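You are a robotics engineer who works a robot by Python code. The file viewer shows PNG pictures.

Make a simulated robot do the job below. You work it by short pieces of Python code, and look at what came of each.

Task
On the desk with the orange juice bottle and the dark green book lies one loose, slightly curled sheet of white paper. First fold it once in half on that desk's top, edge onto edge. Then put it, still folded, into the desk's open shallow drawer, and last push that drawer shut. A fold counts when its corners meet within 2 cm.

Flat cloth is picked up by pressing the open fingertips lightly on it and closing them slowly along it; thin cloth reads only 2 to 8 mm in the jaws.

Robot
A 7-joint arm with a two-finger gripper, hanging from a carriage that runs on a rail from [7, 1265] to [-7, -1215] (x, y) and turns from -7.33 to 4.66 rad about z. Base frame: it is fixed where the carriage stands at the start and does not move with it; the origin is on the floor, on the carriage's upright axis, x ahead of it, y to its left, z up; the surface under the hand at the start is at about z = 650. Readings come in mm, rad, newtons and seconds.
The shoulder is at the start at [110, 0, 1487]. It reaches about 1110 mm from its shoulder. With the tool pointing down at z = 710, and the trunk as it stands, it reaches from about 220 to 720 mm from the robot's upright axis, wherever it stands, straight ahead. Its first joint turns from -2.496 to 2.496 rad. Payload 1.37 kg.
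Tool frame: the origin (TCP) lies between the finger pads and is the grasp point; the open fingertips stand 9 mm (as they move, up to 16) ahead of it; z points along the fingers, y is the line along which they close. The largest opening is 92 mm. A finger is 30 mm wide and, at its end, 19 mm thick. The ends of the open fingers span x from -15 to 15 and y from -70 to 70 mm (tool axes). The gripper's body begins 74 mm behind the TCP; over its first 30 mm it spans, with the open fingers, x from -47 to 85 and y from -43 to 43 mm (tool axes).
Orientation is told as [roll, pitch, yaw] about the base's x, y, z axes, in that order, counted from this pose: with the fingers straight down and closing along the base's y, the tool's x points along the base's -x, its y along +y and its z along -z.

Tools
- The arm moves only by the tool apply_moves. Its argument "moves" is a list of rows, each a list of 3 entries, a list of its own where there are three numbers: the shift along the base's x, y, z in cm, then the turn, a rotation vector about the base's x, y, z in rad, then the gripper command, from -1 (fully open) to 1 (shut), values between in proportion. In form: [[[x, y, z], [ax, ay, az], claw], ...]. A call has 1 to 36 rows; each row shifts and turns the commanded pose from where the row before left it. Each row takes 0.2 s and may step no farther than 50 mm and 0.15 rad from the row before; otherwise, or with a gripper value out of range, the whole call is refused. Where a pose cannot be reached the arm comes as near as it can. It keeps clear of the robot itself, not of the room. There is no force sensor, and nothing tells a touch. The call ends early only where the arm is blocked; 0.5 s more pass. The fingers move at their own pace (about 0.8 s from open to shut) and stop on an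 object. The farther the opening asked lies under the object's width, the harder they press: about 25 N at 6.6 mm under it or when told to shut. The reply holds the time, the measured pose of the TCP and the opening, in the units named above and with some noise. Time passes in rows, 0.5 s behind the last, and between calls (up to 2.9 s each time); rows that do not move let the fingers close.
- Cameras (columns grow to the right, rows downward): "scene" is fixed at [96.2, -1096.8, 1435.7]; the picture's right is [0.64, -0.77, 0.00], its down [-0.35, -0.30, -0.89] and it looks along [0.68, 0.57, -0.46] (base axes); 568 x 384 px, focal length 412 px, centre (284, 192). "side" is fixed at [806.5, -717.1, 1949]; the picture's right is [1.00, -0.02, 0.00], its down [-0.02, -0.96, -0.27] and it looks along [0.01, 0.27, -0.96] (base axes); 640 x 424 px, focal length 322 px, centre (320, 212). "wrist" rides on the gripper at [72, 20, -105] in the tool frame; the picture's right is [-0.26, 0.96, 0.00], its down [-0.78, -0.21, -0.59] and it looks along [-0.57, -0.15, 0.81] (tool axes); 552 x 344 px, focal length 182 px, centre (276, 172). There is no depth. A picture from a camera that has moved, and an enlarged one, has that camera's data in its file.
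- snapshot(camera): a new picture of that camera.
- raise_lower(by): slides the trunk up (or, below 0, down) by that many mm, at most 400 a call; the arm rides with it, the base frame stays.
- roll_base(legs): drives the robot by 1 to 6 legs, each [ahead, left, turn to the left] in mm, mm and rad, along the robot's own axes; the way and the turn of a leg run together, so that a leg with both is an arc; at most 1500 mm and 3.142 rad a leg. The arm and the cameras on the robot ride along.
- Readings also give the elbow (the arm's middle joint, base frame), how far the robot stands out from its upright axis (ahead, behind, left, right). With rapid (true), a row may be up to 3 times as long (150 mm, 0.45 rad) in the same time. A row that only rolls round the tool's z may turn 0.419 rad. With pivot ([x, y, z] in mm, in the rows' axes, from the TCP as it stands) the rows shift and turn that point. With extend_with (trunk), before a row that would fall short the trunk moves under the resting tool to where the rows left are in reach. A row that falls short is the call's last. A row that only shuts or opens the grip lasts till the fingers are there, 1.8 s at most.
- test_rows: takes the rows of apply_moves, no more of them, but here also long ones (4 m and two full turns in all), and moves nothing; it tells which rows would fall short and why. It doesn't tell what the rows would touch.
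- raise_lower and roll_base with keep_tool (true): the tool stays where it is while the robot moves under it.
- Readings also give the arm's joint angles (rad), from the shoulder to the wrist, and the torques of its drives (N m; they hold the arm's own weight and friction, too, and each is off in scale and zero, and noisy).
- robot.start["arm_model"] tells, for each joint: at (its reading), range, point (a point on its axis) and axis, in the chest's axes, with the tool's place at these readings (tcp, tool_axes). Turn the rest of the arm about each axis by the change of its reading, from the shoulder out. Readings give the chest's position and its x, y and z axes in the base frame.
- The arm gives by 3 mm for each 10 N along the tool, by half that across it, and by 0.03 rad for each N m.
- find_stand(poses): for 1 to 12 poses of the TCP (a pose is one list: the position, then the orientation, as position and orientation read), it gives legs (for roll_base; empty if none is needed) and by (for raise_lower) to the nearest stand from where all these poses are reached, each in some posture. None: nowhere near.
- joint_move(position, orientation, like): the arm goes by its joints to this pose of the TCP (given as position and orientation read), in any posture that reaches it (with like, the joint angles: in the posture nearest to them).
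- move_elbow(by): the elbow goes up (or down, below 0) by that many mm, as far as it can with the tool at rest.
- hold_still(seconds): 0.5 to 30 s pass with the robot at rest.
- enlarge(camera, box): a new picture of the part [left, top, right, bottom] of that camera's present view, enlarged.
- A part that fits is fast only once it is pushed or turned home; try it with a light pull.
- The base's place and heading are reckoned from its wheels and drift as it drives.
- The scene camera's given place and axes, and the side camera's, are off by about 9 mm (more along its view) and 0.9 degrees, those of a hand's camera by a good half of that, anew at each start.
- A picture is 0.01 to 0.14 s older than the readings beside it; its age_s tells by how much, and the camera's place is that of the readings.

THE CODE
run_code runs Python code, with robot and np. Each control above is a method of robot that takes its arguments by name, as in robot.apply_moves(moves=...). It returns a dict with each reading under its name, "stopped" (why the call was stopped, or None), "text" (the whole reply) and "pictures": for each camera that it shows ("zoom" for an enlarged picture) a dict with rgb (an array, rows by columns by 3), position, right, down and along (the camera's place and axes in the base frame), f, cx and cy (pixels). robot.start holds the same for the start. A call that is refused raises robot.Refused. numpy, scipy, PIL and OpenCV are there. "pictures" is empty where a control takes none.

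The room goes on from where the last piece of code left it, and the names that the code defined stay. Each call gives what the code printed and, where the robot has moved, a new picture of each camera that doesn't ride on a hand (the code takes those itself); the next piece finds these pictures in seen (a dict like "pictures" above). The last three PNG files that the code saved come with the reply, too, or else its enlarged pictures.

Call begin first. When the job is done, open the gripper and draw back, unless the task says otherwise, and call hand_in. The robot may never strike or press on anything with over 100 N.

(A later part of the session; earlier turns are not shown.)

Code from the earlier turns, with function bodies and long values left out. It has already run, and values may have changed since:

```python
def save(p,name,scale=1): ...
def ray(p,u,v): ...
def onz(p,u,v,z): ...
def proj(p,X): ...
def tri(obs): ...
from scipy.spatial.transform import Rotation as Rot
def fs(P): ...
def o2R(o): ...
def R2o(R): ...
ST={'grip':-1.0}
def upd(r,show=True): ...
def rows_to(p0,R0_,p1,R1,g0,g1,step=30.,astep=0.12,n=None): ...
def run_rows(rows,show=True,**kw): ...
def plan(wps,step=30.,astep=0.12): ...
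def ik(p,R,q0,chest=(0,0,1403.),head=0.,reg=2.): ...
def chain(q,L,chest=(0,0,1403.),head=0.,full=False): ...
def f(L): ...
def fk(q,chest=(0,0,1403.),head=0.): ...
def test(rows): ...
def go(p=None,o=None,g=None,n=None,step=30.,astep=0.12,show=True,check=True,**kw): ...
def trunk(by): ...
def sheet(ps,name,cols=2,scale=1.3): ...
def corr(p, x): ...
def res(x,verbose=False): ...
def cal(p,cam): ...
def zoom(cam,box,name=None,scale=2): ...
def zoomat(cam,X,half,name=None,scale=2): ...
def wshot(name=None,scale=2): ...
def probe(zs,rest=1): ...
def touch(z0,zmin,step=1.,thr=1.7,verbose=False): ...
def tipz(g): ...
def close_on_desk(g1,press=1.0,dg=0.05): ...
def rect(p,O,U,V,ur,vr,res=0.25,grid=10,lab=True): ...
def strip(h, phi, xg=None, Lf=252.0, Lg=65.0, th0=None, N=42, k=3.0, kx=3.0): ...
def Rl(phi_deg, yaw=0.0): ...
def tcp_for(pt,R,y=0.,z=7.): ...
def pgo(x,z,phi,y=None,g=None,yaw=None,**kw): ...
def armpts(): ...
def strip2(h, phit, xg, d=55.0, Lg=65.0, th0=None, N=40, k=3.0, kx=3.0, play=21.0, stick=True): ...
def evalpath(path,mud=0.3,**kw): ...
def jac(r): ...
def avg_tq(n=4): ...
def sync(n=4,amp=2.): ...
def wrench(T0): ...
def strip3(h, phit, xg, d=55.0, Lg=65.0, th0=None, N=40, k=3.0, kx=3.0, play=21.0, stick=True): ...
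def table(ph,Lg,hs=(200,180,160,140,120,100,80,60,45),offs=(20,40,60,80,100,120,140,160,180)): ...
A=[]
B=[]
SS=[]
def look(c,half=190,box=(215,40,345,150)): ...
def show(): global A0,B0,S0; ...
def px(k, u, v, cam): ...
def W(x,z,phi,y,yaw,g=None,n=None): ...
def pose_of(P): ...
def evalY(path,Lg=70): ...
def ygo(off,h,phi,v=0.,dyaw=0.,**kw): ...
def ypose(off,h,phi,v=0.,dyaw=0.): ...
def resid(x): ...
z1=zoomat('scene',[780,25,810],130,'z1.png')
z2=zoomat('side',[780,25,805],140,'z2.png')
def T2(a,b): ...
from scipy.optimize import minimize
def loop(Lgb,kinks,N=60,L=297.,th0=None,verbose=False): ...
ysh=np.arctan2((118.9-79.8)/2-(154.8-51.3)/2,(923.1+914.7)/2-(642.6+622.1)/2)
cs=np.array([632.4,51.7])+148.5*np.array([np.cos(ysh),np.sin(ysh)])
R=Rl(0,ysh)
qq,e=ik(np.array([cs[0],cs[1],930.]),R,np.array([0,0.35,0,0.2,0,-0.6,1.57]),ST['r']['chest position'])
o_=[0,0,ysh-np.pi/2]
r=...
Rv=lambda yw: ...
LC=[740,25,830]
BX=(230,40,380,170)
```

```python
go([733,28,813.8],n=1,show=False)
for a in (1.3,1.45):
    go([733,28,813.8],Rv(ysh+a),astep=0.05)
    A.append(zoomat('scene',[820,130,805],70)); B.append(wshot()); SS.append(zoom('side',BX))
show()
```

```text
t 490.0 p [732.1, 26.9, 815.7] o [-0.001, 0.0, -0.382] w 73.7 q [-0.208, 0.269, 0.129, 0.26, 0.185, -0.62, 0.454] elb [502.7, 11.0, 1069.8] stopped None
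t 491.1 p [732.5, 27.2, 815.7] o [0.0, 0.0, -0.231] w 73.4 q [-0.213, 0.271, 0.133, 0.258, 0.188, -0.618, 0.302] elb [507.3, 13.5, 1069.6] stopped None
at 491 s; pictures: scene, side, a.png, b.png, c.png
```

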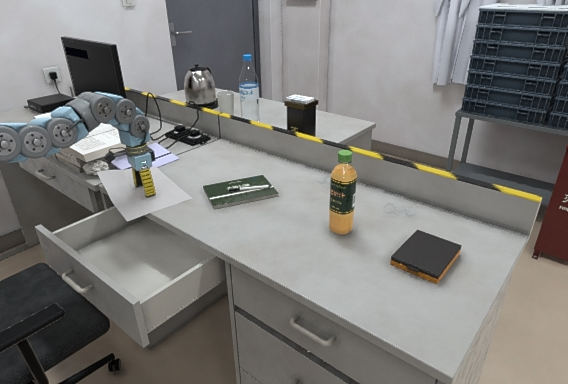

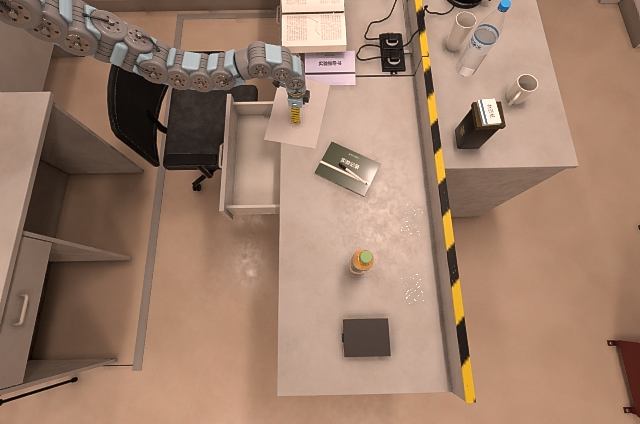

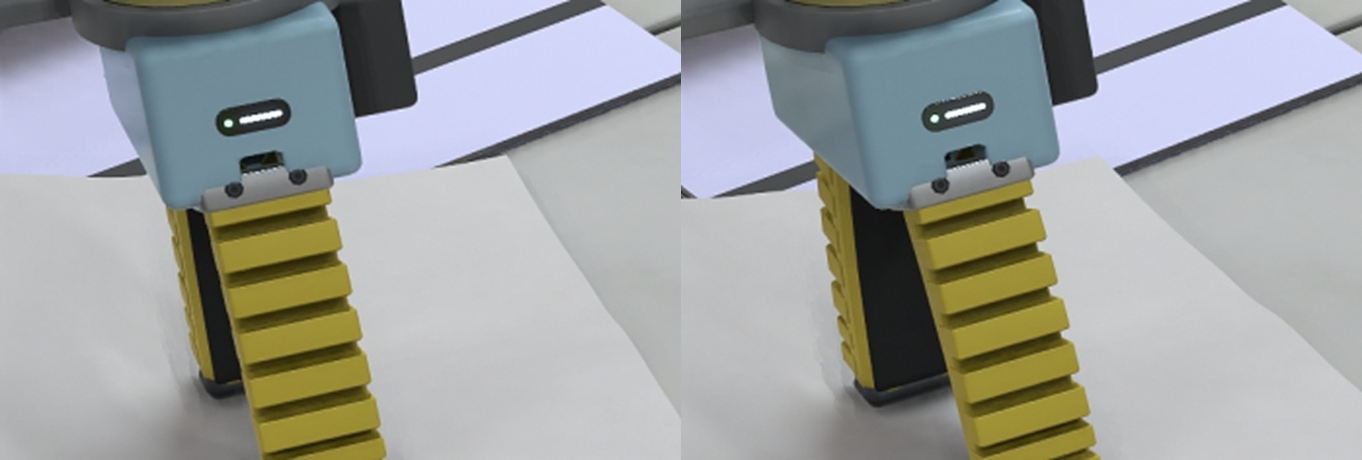

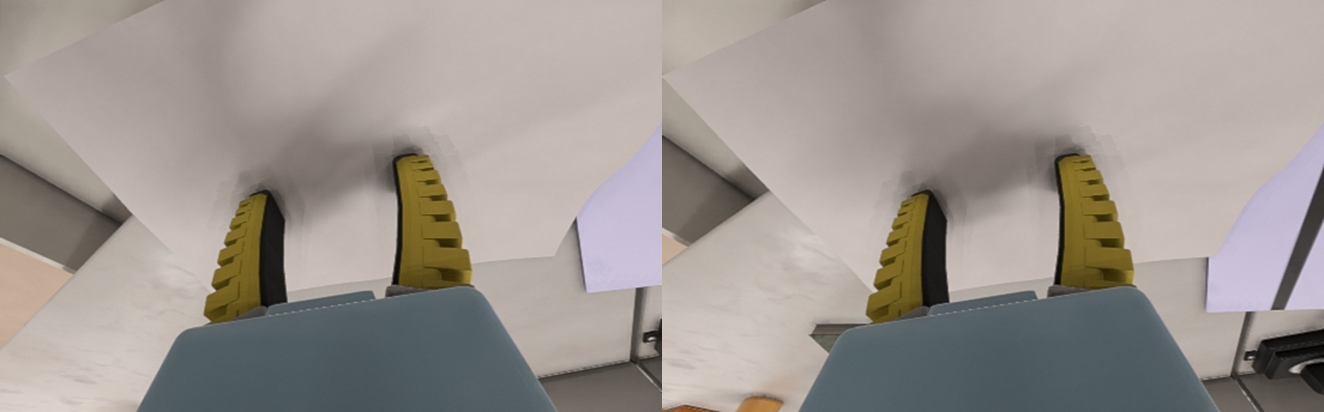

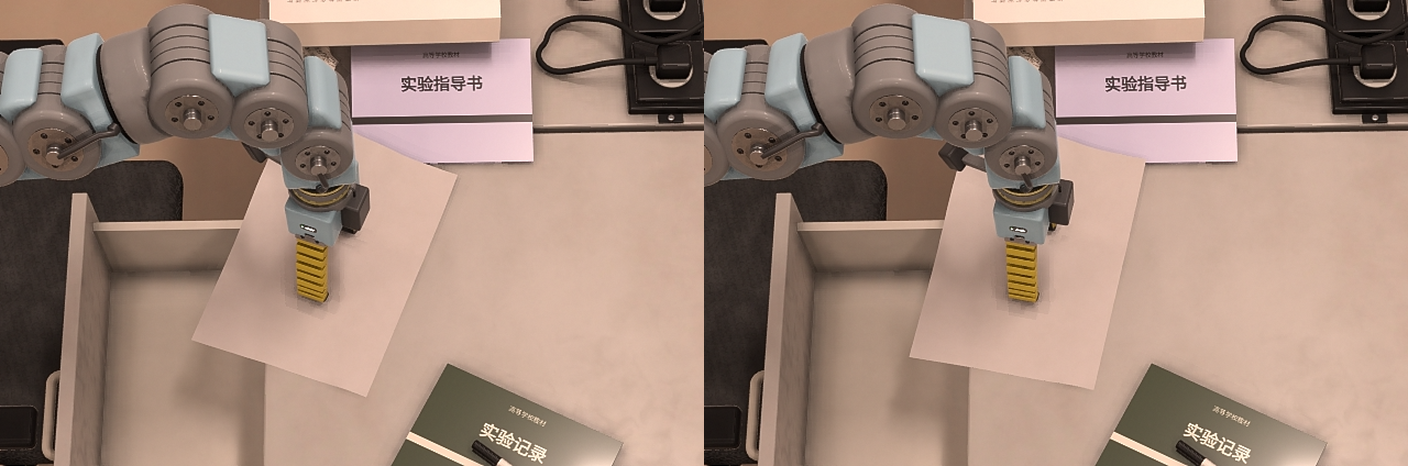

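```python
for a in (1.9,2.4,2.85,np.pi-ysh-0.001):
    go([733,28,813.8],Rv(ysh+a),astep=0.06)
    if ST['bad']: break
    SS.append(zoom('side',BX))
sheet(SS,'c.png',2,1.1); SS.clear()
```

```text
t 493.1 p [732.5, 27.3, 815.7] o [0.0, 0.0, 0.216] w 73.5 q [-0.229, 0.271, 0.143, 0.257, 0.204, -0.616, -0.141] elb [504.7, 11.6, 1070.3] stopped None
t 495.3 p [732.5, 26.9, 815.7] o [0.001, -0.001, 0.719] w 73.3 q [-0.241, 0.271, 0.154, 0.255, 0.218, -0.616, -0.644] elb [504.7, 11.6, 1070.3] stopped None
t 497.5 p [732.8, 27.6, 815.7] o [0.001, -0.001, 1.168] w 73.3 q [-0.253, 0.271, 0.161, 0.253, 0.227, -0.614, -1.093] elb [503.8, 10.4, 1071.0] stopped None
t 499.3 p [732.2, 27.3, 815.7] o [0.0, -0.001, 1.572] w 73.3 q [-0.258, 0.271, 0.168, 0.253, 0.239, -0.614, -1.496] elb [505.5, 12.1, 1072.8] stopped None
at 499 s; pictures: scene, side, c.png
```

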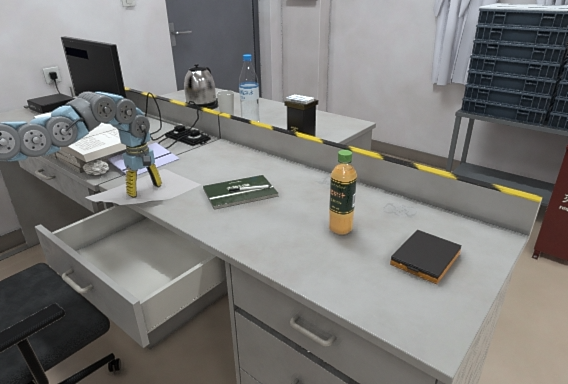

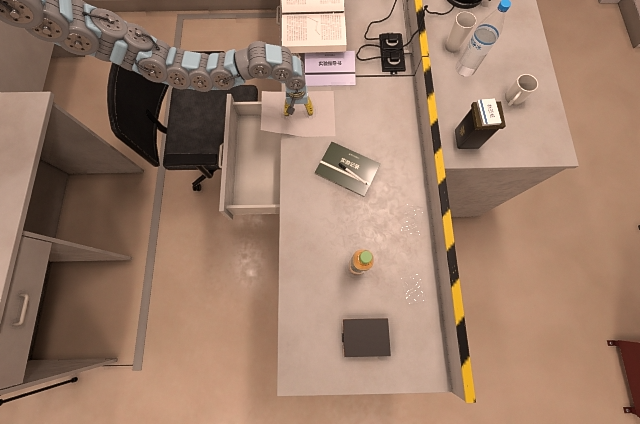

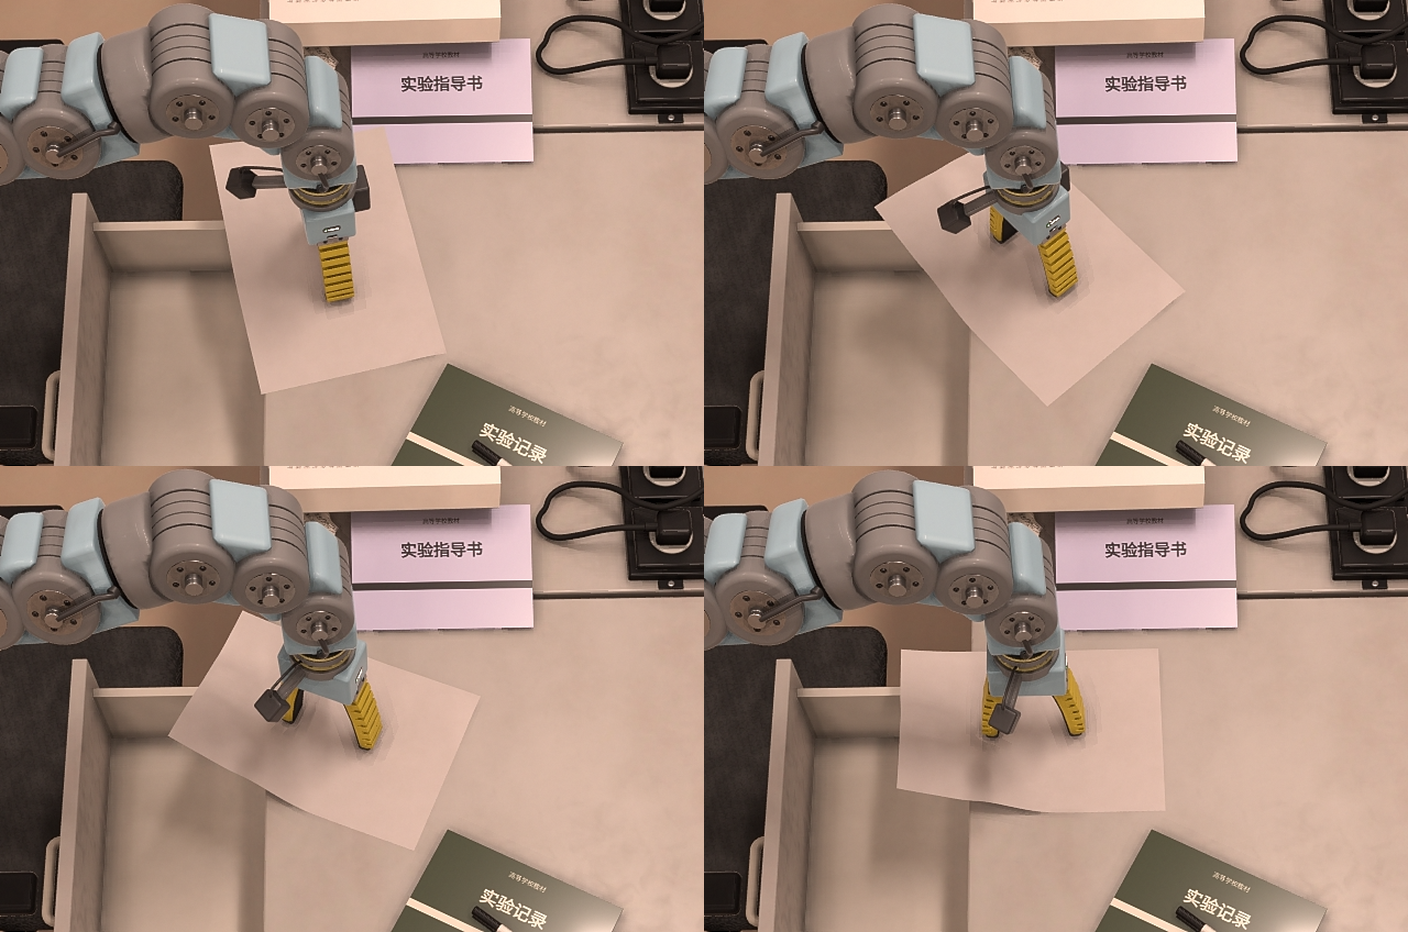

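```python
go([742,22,813.8],step=5.,show=False)
go([742,22,830],step=6.,show=False)
go([742,22,930],step=30.,show=False)
go([742,22,930],Rv(np.pi/2),astep=0.14,show=False)
go([742,22,930],Rv(0.),astep=0.14)
pgo(660,970,35,y=20,yaw=0.)
z1=zoomat('scene',[740,22,810],140,'z1.png'); z2=zoomat('side',[740,22,805],140,'z2.png'); w=wshot('w.png')
```

```text
t 508.6 p [741.3, 21.4, 929.0] o [-0.001, 0.001, -1.571] w 74.2 q [-0.923, 0.506, 0.592, -0.024, 0.047, -0.485, 1.307] elb [531.3, 79.5, 1256.4] stopped None
t 512.9 p [656.3, 18.9, 975.9] o [0.607, -0.005, -1.574] w 74.2 q [-0.073, 0.108, 0.539, 0.595, 0.988, -0.581, 2.328] elb [360.6, -137.1, 1108.4] stopped None
at 513 s; pictures: scene, side, z1.png, z2.png, w.png
```

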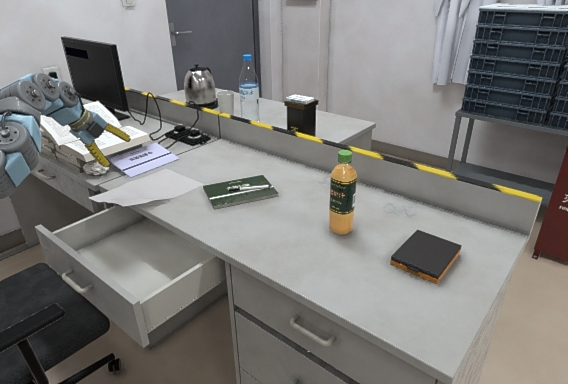

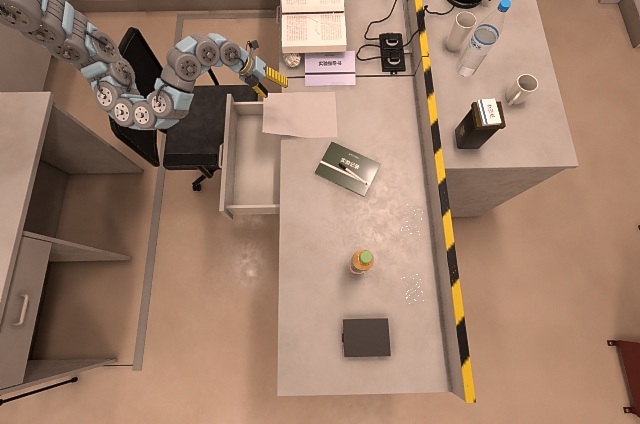

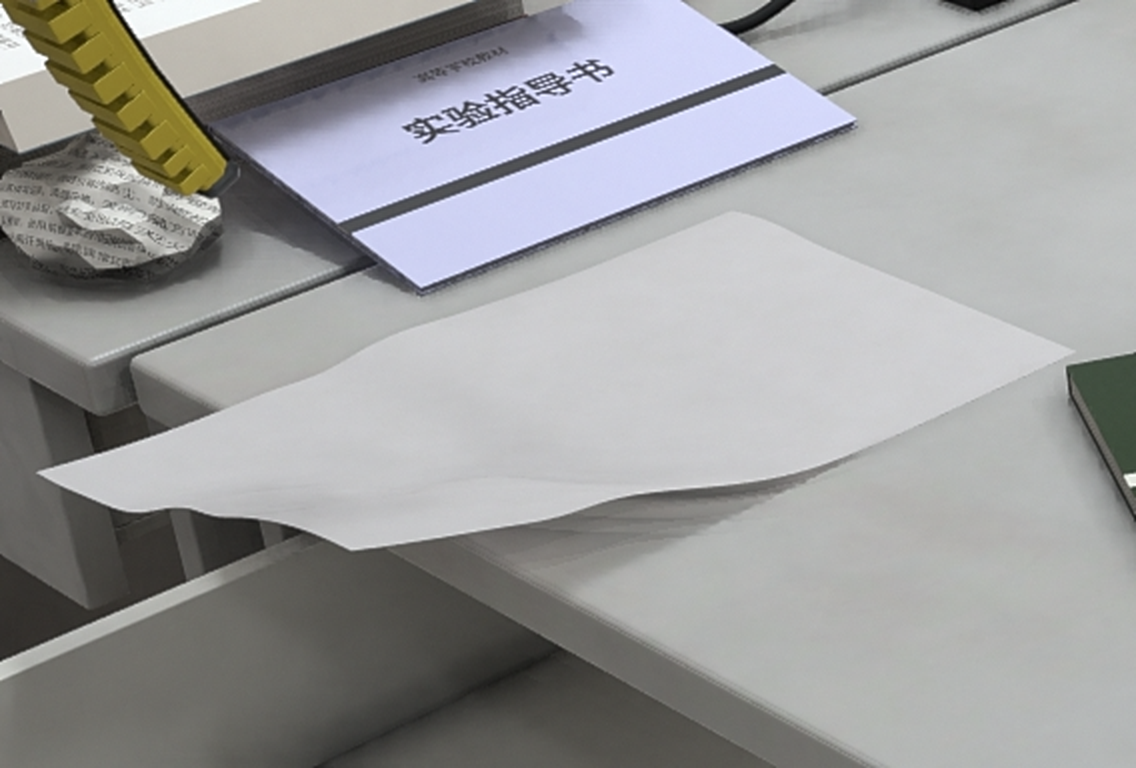

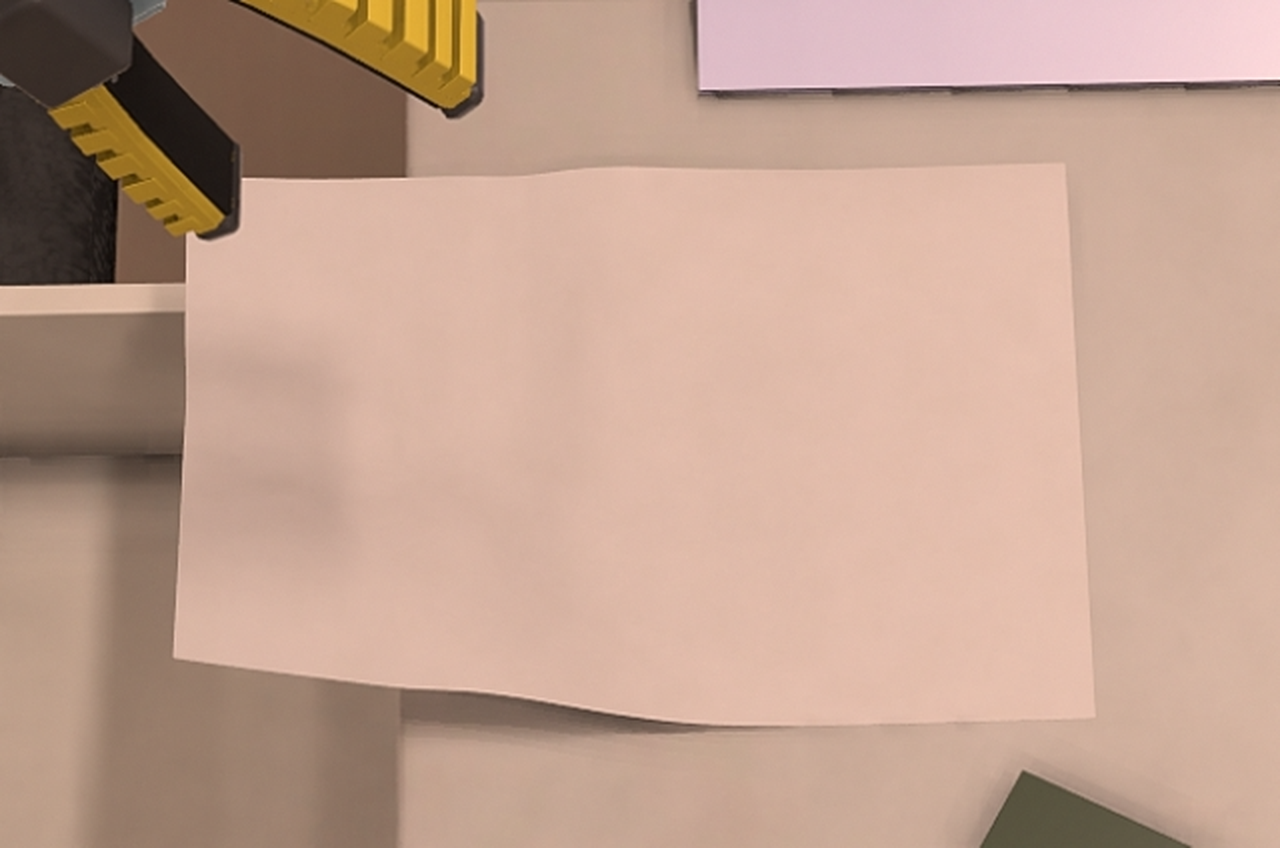

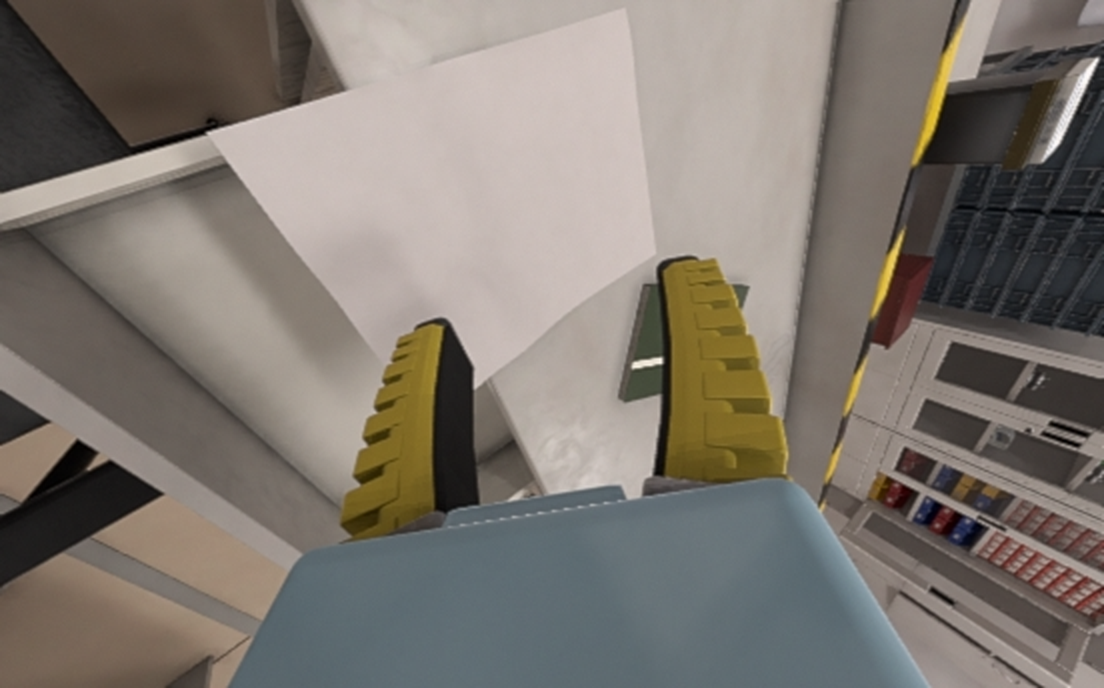

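```python
print(tri([(z1,37/2,471/2),(w,207/2,131/2)]))
for n,a,b in [('NR',(353,550),(174,657)),('FL',(735,211),(1065,163)),('FR',(1075,352),(1095,717))]:
    print(n,T2(a,b))
def jm(p,R,q0=None):
    q0=np.array([0,0.1,0,0.5,0,-0.4,1.57]) if q0 is None else np.array(q0)
    r=ST['r']; qq,e=ik(np.array(p,float),R,q0,r['chest position'],r['robot x, y, heading'][2]); print('like',qq.round(2),round(e,2))
    o_=Rot.from_matrix(R@o2R([0,0,0]).T).as_euler('xyz')
    r=robot.joint_move(position=[float(v) for v in p],orientation=[float(v) for v in o_],like=[float(v) for v in qq]); upd(r); ST['cp']=ST['p'].copy(); ST['cR']=ST['R'].copy()
    return r
r=robot.raise_lower(by=70); upd(r); print(r['chest position']); ST['cp']=ST['p'].copy(); ST['cR']=ST['R'].copy()
R=Rl(72,0); jm(tcp_for([600,22,960],R),R); sync()
print(np.array(armpts()).round())
```

```text
(array([590. , 121.8, 805. ]), array([0.8, 0.8]))
NR (array([595.4, -81.5, 842.4]), array([0.1, 0.1]))
FL (array([884.8, 121.6, 799.1]), array([0.6, 0.6]))
FR (array([886.3, -85.9, 798.3]), array([0., 0.]))
t 514.4 p [656.6, 20.0, 1046.1] o [0.608, -0.002, -1.571] w 74.2 q [-0.072, 0.108, 0.536, 0.597, 0.988, -0.581, 2.325] elb [365.3, -135.2, 1178.9] stopped None
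[-0.1, 0.1, 1439.5]
like [-0.08 -0.13 -0.06  0.57 -0.11 -0.21  1.55] 0.01
t 517.9 p [593.5, 21.7, 963.2] o [1.257, 0.004, -1.571] w 74.2 q [-0.065, -0.127, -0.077, 0.572, -0.079, -0.213, 1.501] elb [132.4, 31.0, 985.4] stopped None
sync [-1.35   0.125 -1.725] [0.589 0.426 0.54 ] [0. 0. 0.]
[[ 110.   -0. 1524.]
 [ 110.   -0. 1440.]
 [ 101.   -1. 1372.]
 [  84.   -2. 1306.]
 [  59.   -3. 1243.]
 [  33.    0. 1179.]
 [   8.   10. 1117.]
 [  20.   19. 1051.]
 [  67.   27. 1002.]
 [ 133.   30.  986.]
 [ 198.   27. 1008.]
 [ 255.   24. 1027.]
 [ 323.   22. 1035.]
 [ 391.   21. 1029.]
 [ 448.   21. 1010.]]
at 520 s; pictures: scene, side
```

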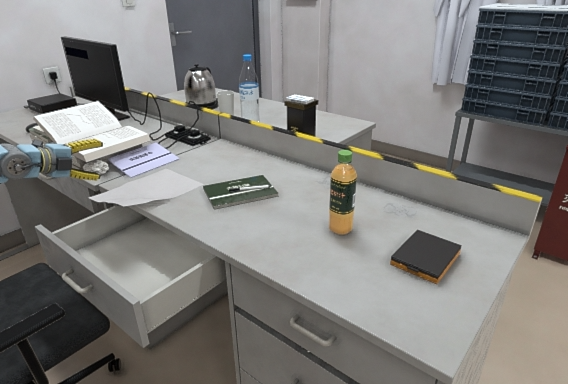

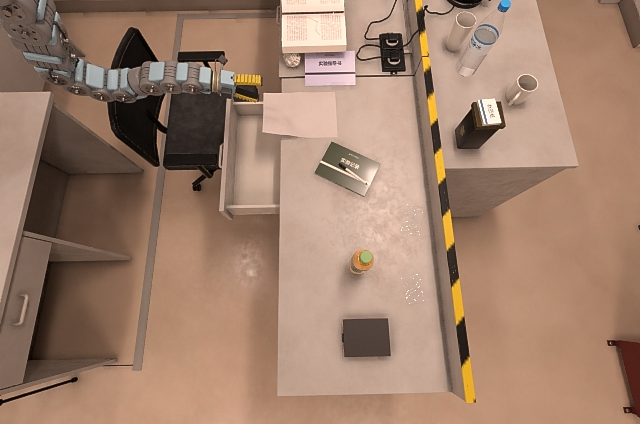

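```python
PY=19.;PYAW=0.
trunk(35); sync()
for (x,z,ph) in [(572,832,74),(645,812,74)]:
    R=Rl(ph,0); qq,e=ik(tcp_for([x,PY,z],R),R,np.array(ST['r']['joint angles']),ST['r']['chest position']); print(qq.round(2),e); print(np.array(fk(qq,ST['r']['chest position'])[2])[5:].round()[:,[0,2]].tolist())
pgo(572,832,74,step=20.)
LC=[700,20,840]
look(LC,170,BX)
if not ST['bad']:
    pgo(645,812,74,step=12.)
    look(LC,170,BX)
show()
```

```text
t 521.1 p [592.5, 22.1, 962.1] o [1.257, 0.004, -1.571] w 74.2 q [-0.04, -0.126, -0.079, 0.539, -0.051, -0.173, 1.471] elb [128.3, 29.2, 1008.9] stopped None
[-0.9, -0.8, 1472.1] [-391.0, 190.0]
sync [-0.125 -0.325 -1.275] [0.733 0.766 0.438] [0. 0. 0.]
[-0.   -0.11 -0.04  0.4  -0.01  0.01  1.5 ] 0.0032860112255523044
[[42.0, 1209.0], [20.0, 1145.0], [25.0, 1077.0], [55.0, 1016.0], [107.0, 972.0], [172.0, 951.0], [230.0, 932.0], [295.0, 912.0], [361.0, 893.0], [418.0, 876.0]]
[ 0.02 -0.03 -0.04  0.32 -0.01  0.03  1.51] 0.004359479447715482
[[89.0, 1200.0], [82.0, 1133.0], [97.0, 1066.0], [132.0, 1008.0], [185.0, 964.0], [248.0, 939.0], [304.0, 917.0], [369.0, 894.0], [434.0, 873.0], [491.0, 856.0]]
t 525.0 p [565.7, 18.4, 834.4] o [1.291, -0.002, -1.569] w 74.2 q [-0.007, -0.112, -0.038, 0.4, 0.026, 0.01, 1.47] elb [107.2, 15.6, 970.8] stopped None
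t 526.9 p [638.5, 19.5, 814.3] o [1.29, 0.0, -1.569] w 74.2 q [0.007, -0.033, -0.033, 0.325, 0.045, 0.031, 1.457] elb [187.9, 18.8, 963.8] stopped None
at 527 s; pictures: scene, side, a.png, b.png, c.png
```

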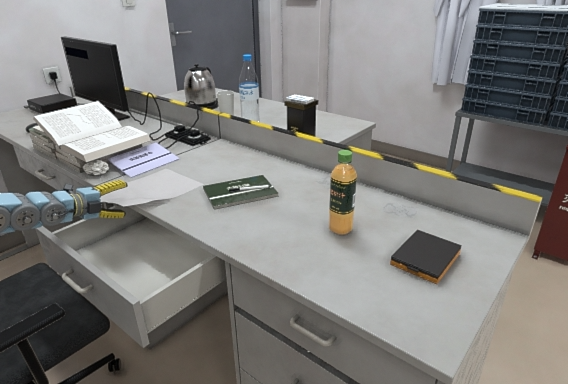

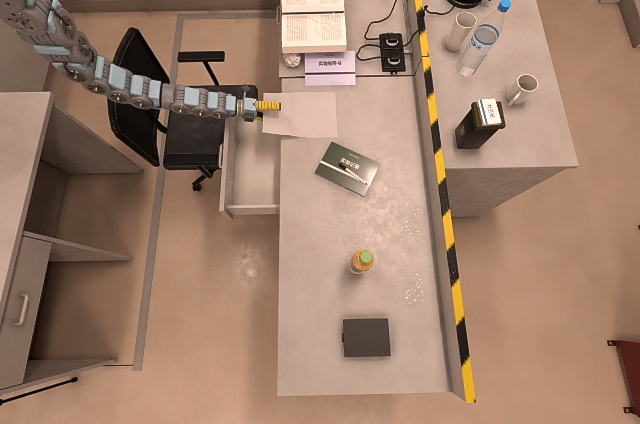

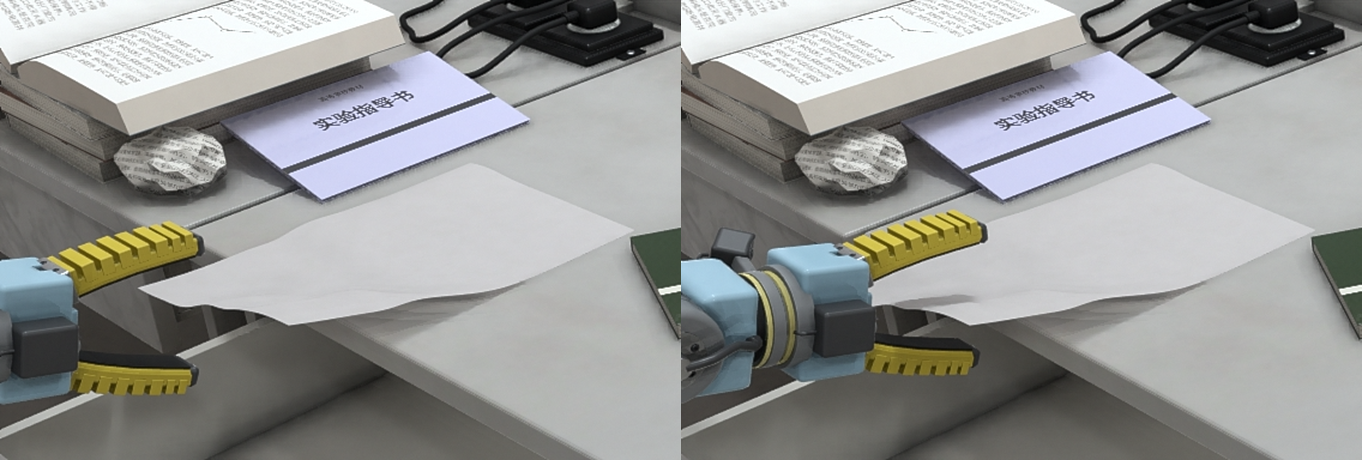

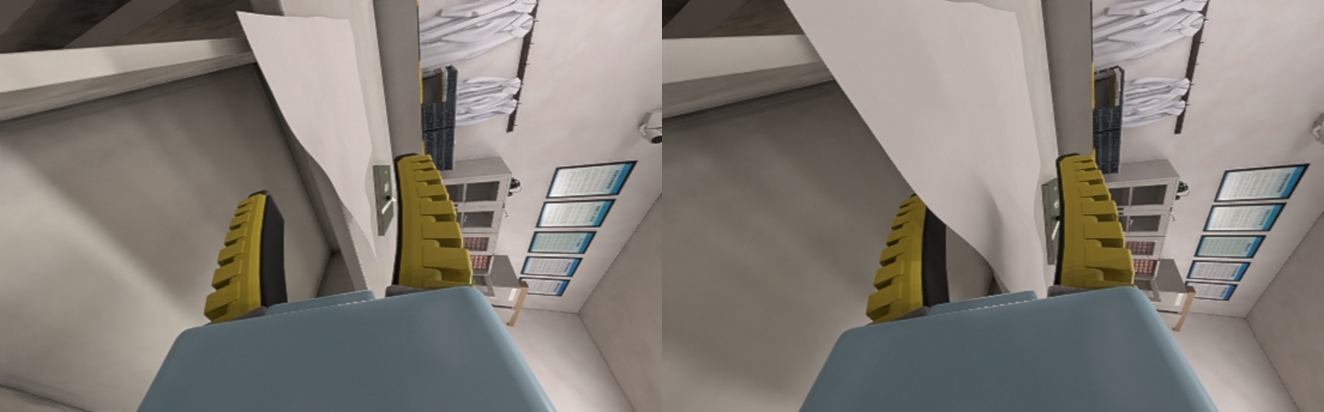

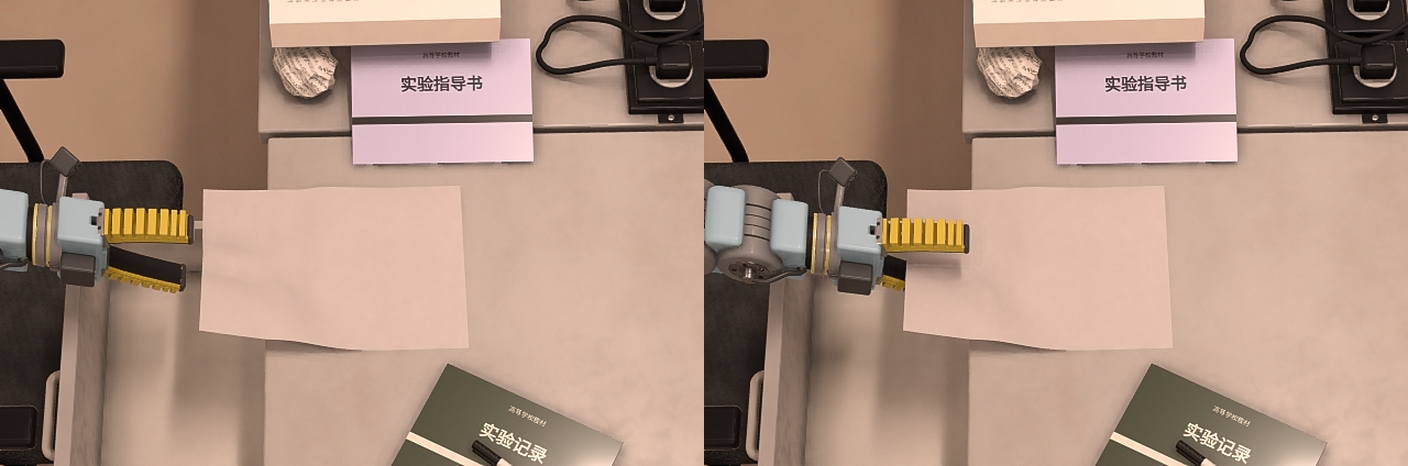

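```python
go(g=0.75,n=8,show=False); go(g=0.95,n=3); go(n=2,show=False)
look(LC,170,BX)
pgo(655,880,82,step=12.,astep=0.05)
look(LC,190,BX)
pgo(680,980,92,step=15.,astep=0.05)
look([730,20,900],200,BX)
pgo(700,1070,95,step=15.,astep=0.05)
look([730,20,930],220,(230,30,380,170))
show()
```

```text
t 530.0 p [638.7, 19.4, 814.2] o [1.289, 0.0, -1.571] w 3.6 q [0.007, -0.033, -0.033, 0.325, 0.045, 0.031, 1.457] elb [187.9, 18.8, 963.8] stopped None
t 532.2 p [648.4, 17.9, 882.7] o [1.429, -0.002, -1.57] w 3.6 q [-0.009, -0.049, -0.03, 0.367, 0.063, 0.037, 1.45] elb [176.3, 13.0, 971.3] stopped None
t 534.4 p [673.0, 17.3, 980.2] o [1.607, 0.0, -1.57] w 3.6 q [-0.019, -0.045, -0.03, 0.408, 0.082, 0.037, 1.431] elb [195.7, 16.9, 986.0] stopped None
t 536.9 p [692.9, 18.5, 1069.3] o [1.651, -0.003, -1.573] w 3.6 q [-0.01, -0.038, -0.052, 0.473, 0.075, -0.042, 1.389] elb [217.9, 26.3, 1002.9] stopped None
at 538 s; pictures: scene, side, a.png, b.png, c.png
```

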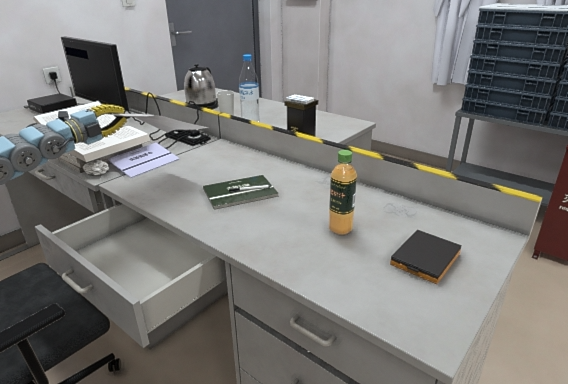

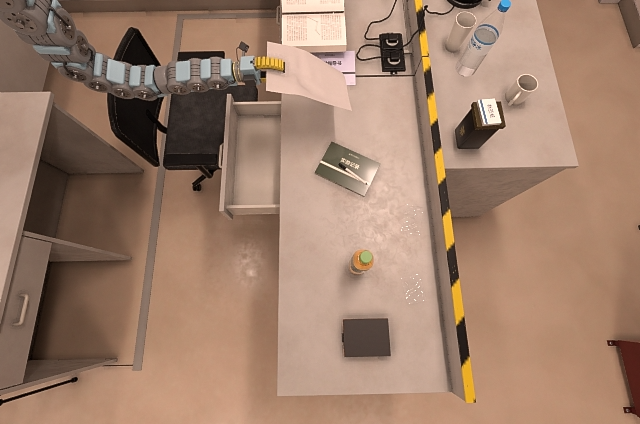

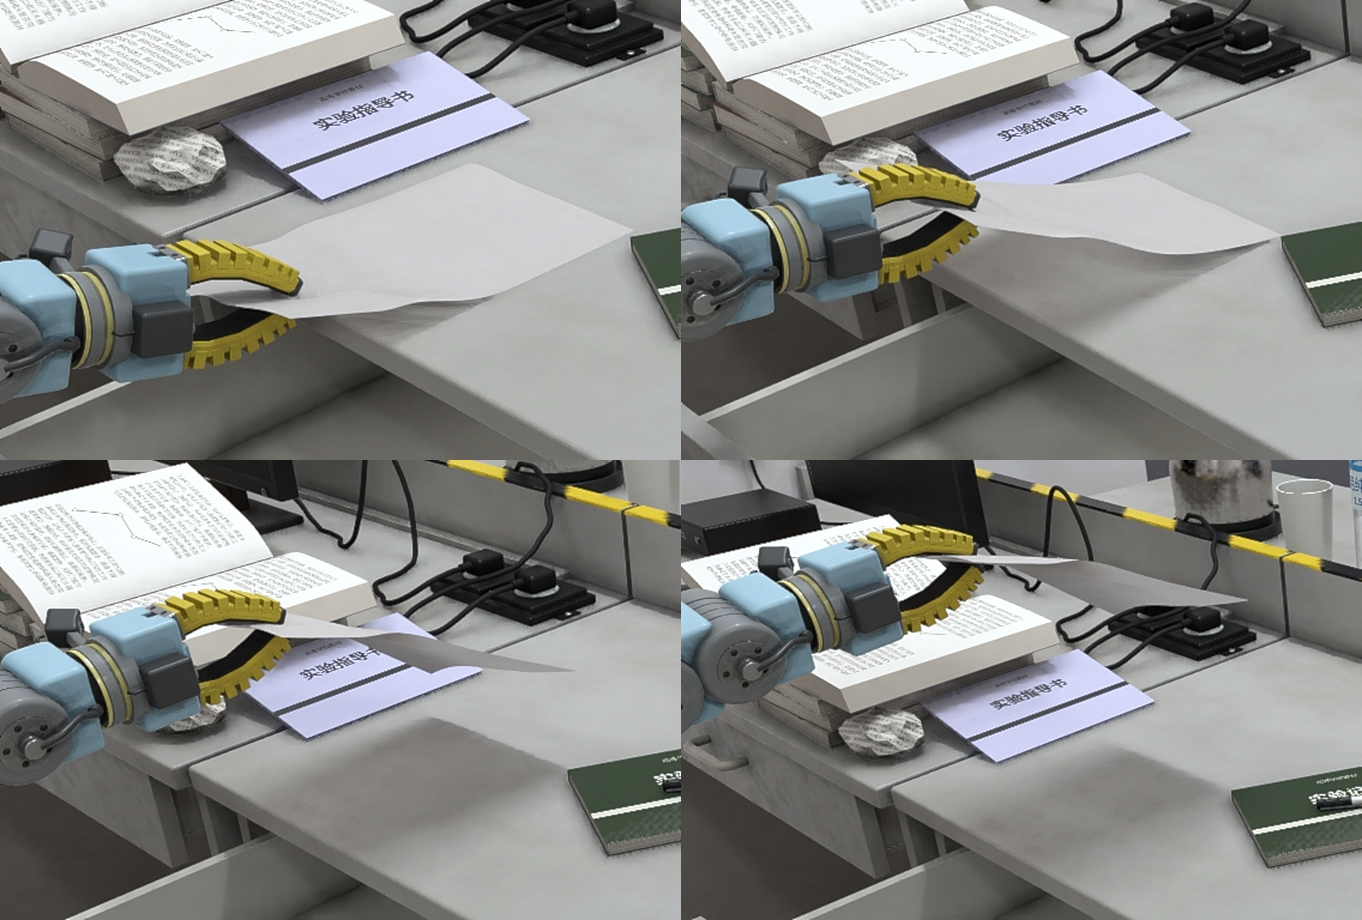

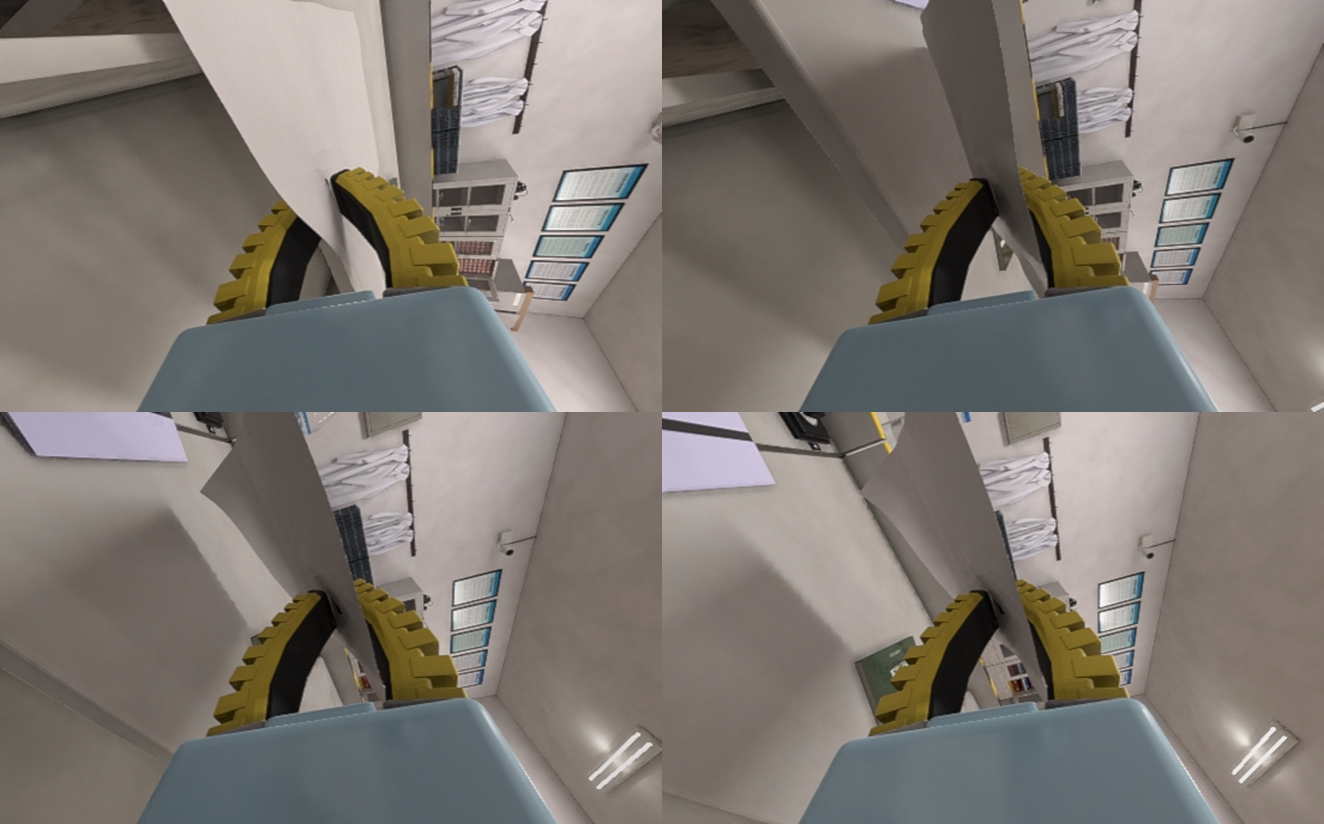

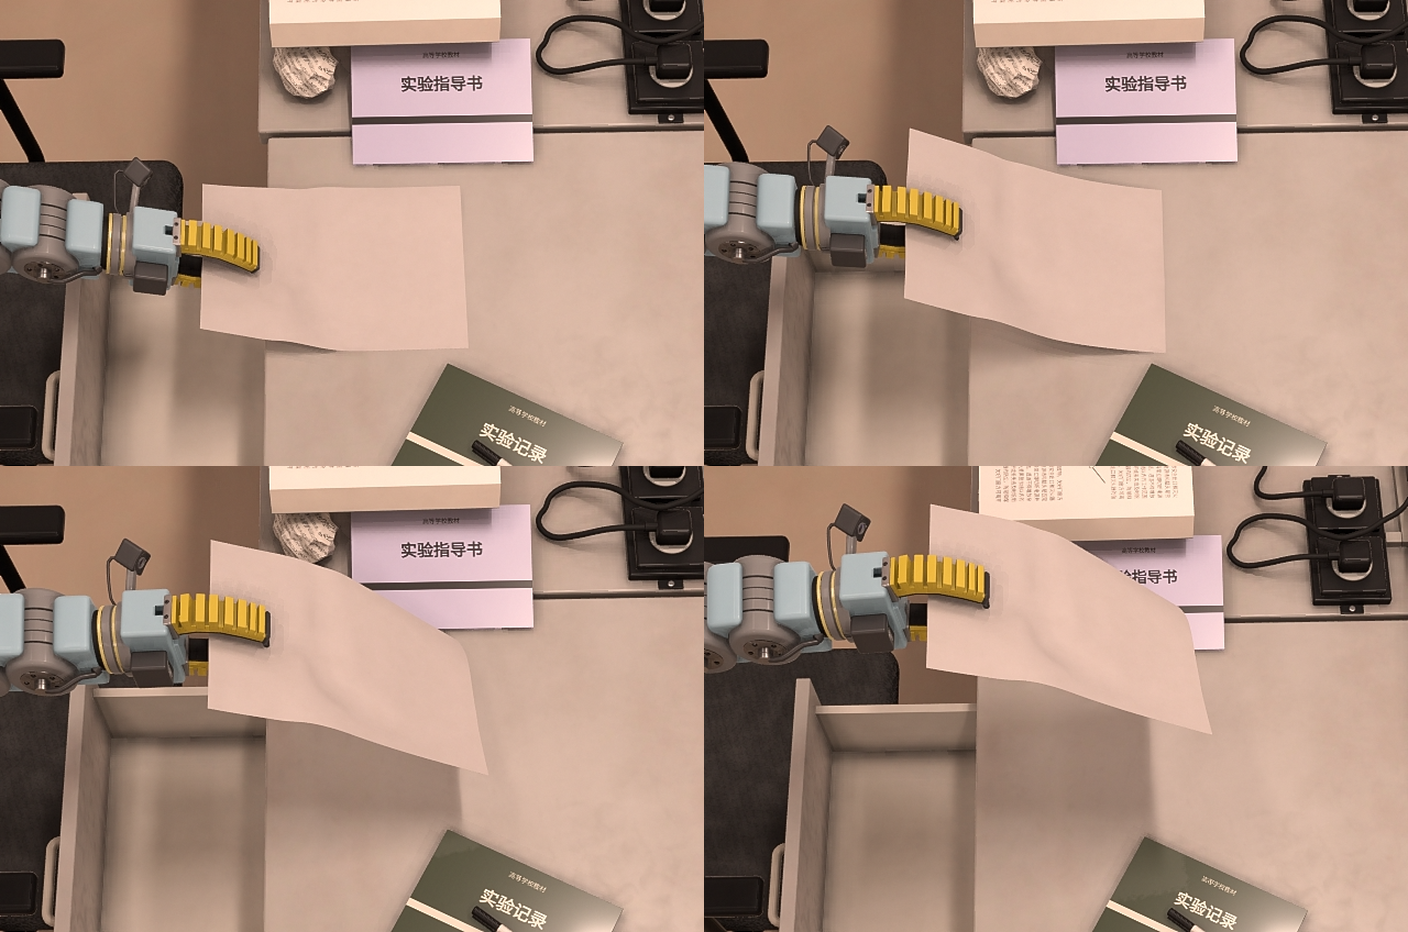

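```python
for cz in (1472,1560,1650):
    q=np.array([0,0,0,0.45,0,-0.1,1.57]); print(cz)
    for (x,z,ph) in [(700,1070,95),(690,1050,70),(680,1050,45),(680,1050,20),(680,1050,0),(690,1045,-15),(700,1040,-25),(760,1020,-25),(780,1010,-10)]:
        R=Rl(ph,0); q,e=ik(tcp_for([x,PY,z],R),R,q,(0,0,cz),reg=1.); print('  ',x,z,ph,q.round(2),round(e,1))
```

```text
1472
   700 1070 95 [-0.02 -0.04 -0.04  0.47 -0.04 -0.04  1.53] 0.0
   690 1050 70 [-0.04 -0.03 -0.05  0.56 -0.09 -0.31  1.53] 0.0
   680 1050 45 [-0.06  0.04 -0.04  0.6  -0.11 -0.58  1.54] 0.0
   680 1050 20 [ 0.09  0.16 -0.39  0.51 -0.87 -0.68  1.12] 0.0
   680 1050 0 [ 0.56  0.21 -0.63  0.32 -1.1  -0.68  1.31] 18.9
   690 1045 -15 [ 0.76  0.42 -0.53  0.09 -0.21 -0.68  1.82] 0.0
   700 1040 -25 [ 0.3   0.48 -0.22  0.04  0.01 -0.68  1.72] 0.0
   760 1020 -25 [-0.02  0.49  0.    0.02  0.01 -0.64  1.6 ] 38.2
   780 1010 -10 [-0.03  0.49  0.    0.02  0.   -0.57  1.6 ] 1.7
1560
   700 1070 95 [-0.   -0.02 -0.03  0.38 -0.03  0.07  1.53] 0.0
   690 1050 70 [-0.01 -0.04 -0.06  0.49 -0.07 -0.2   1.52] 0.0
   680 1050 45 [-0.03  0.01 -0.05  0.54 -0.1  -0.47  1.54] 0.0
   680 1050 20 [-0.02  0.12 -0.05  0.5  -0.11 -0.67  1.54] 0.0
   680 1050 0 [ 0.39  0.2  -0.44  0.34 -0.78 -0.68  1.35] 0.0
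   690 1045 -15 [ 0.49  0.33 -0.37  0.17 -0.36 -0.68  1.66] 0.0
   700 1040 -25 [-0.03  0.45  0.    0.02  0.01 -0.62  1.6 ] 7.7
   760 1020 -25 [-0.03  0.45  0.    0.02  0.01 -0.58  1.6 ] 55.4
   780 1010 -10 [-0.03  0.44  0.    0.01  0.   -0.51  1.6 ] 19.9
1650
   700 1070 95 [ 0.    0.02 -0.03  0.25 -0.01  0.2   1.53] 0.0
   690 1050 70 [ 0.02 -0.02 -0.05  0.39 -0.05 -0.09  1.51] 0.0
   680 1050 45 [ 0.    0.01 -0.06  0.46 -0.1  -0.36  1.53] 0.0
   680 1050 20 [ 0.01  0.1  -0.06  0.43 -0.11 -0.56  1.55] 0.0
   680 1050 0 [ 0.03  0.2  -0.06  0.34 -0.11 -0.65  1.57] 0.0
   690 1045 -15 [ 0.05  0.33 -0.05  0.14 -0.05 -0.61  1.61] 0.0
   700 1040 -25 [-0.03  0.41  0.    0.02  0.01 -0.56  1.6 ] 32.9
   760 1020 -25 [-0.03  0.41  0.    0.02  0.01 -0.52  1.59] 80.7
   780 1010 -10 [-0.03  0.4   0.    0.01  0.   -0.44  1.6 ] 46.9
at 538 s; pictures: none, as the robot has not moved
```

```python
trunk(170); sync()
LC=[730,20,930]; BX=(230,30,380,170)
for (x,z,ph) in [(695,1050,70),(690,1052,50),(690,1056,32)]:
    pgo(x,z,ph,step=12.,astep=0.06)
    if ST['bad']: break
    look(LC,200,BX)
show()
```

```text
t 540.7 p [692.7, 19.2, 1067.1] o [1.652, -0.005, -1.573] w 3.6 q [-0.059, 0.017, -0.002, 0.262, 0.115, 0.187, 1.461] elb [233.2, 7.6, 1135.9] stopped None
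[0.4, -0.3, 1642.6] [-559.0, 22.0]
sync [ 0.025 -1.25   2.525] [0.602 0.522 0.646] [-0.001 -0.005 -0.001]
t 546.8 p [691.4, 20.0, 1051.6] o [1.222, 0.007, -1.569] w 3.6 q [0.063, -0.017, -0.08, 0.391, 0.051, -0.098, 1.353] elb [229.0, 29.2, 1162.0] stopped None
t 549.0 p [685.4, 19.1, 1056.3] o [0.873, 0.004, -1.573] w 3.6 q [0.108, 0.002, -0.166, 0.452, -0.162, -0.314, 1.349] elb [268.4, 56.1, 1194.6] stopped None
t 551.1 p [686.0, 20.9, 1061.5] o [0.562, 0.0, -1.571] w 3.6 q [0.089, 0.061, -0.176, 0.454, -0.284, -0.476, 1.405] elb [331.7, 58.2, 1232.0] stopped None
at 552 s; pictures: scene, side, a.png, b.png, c.png
```

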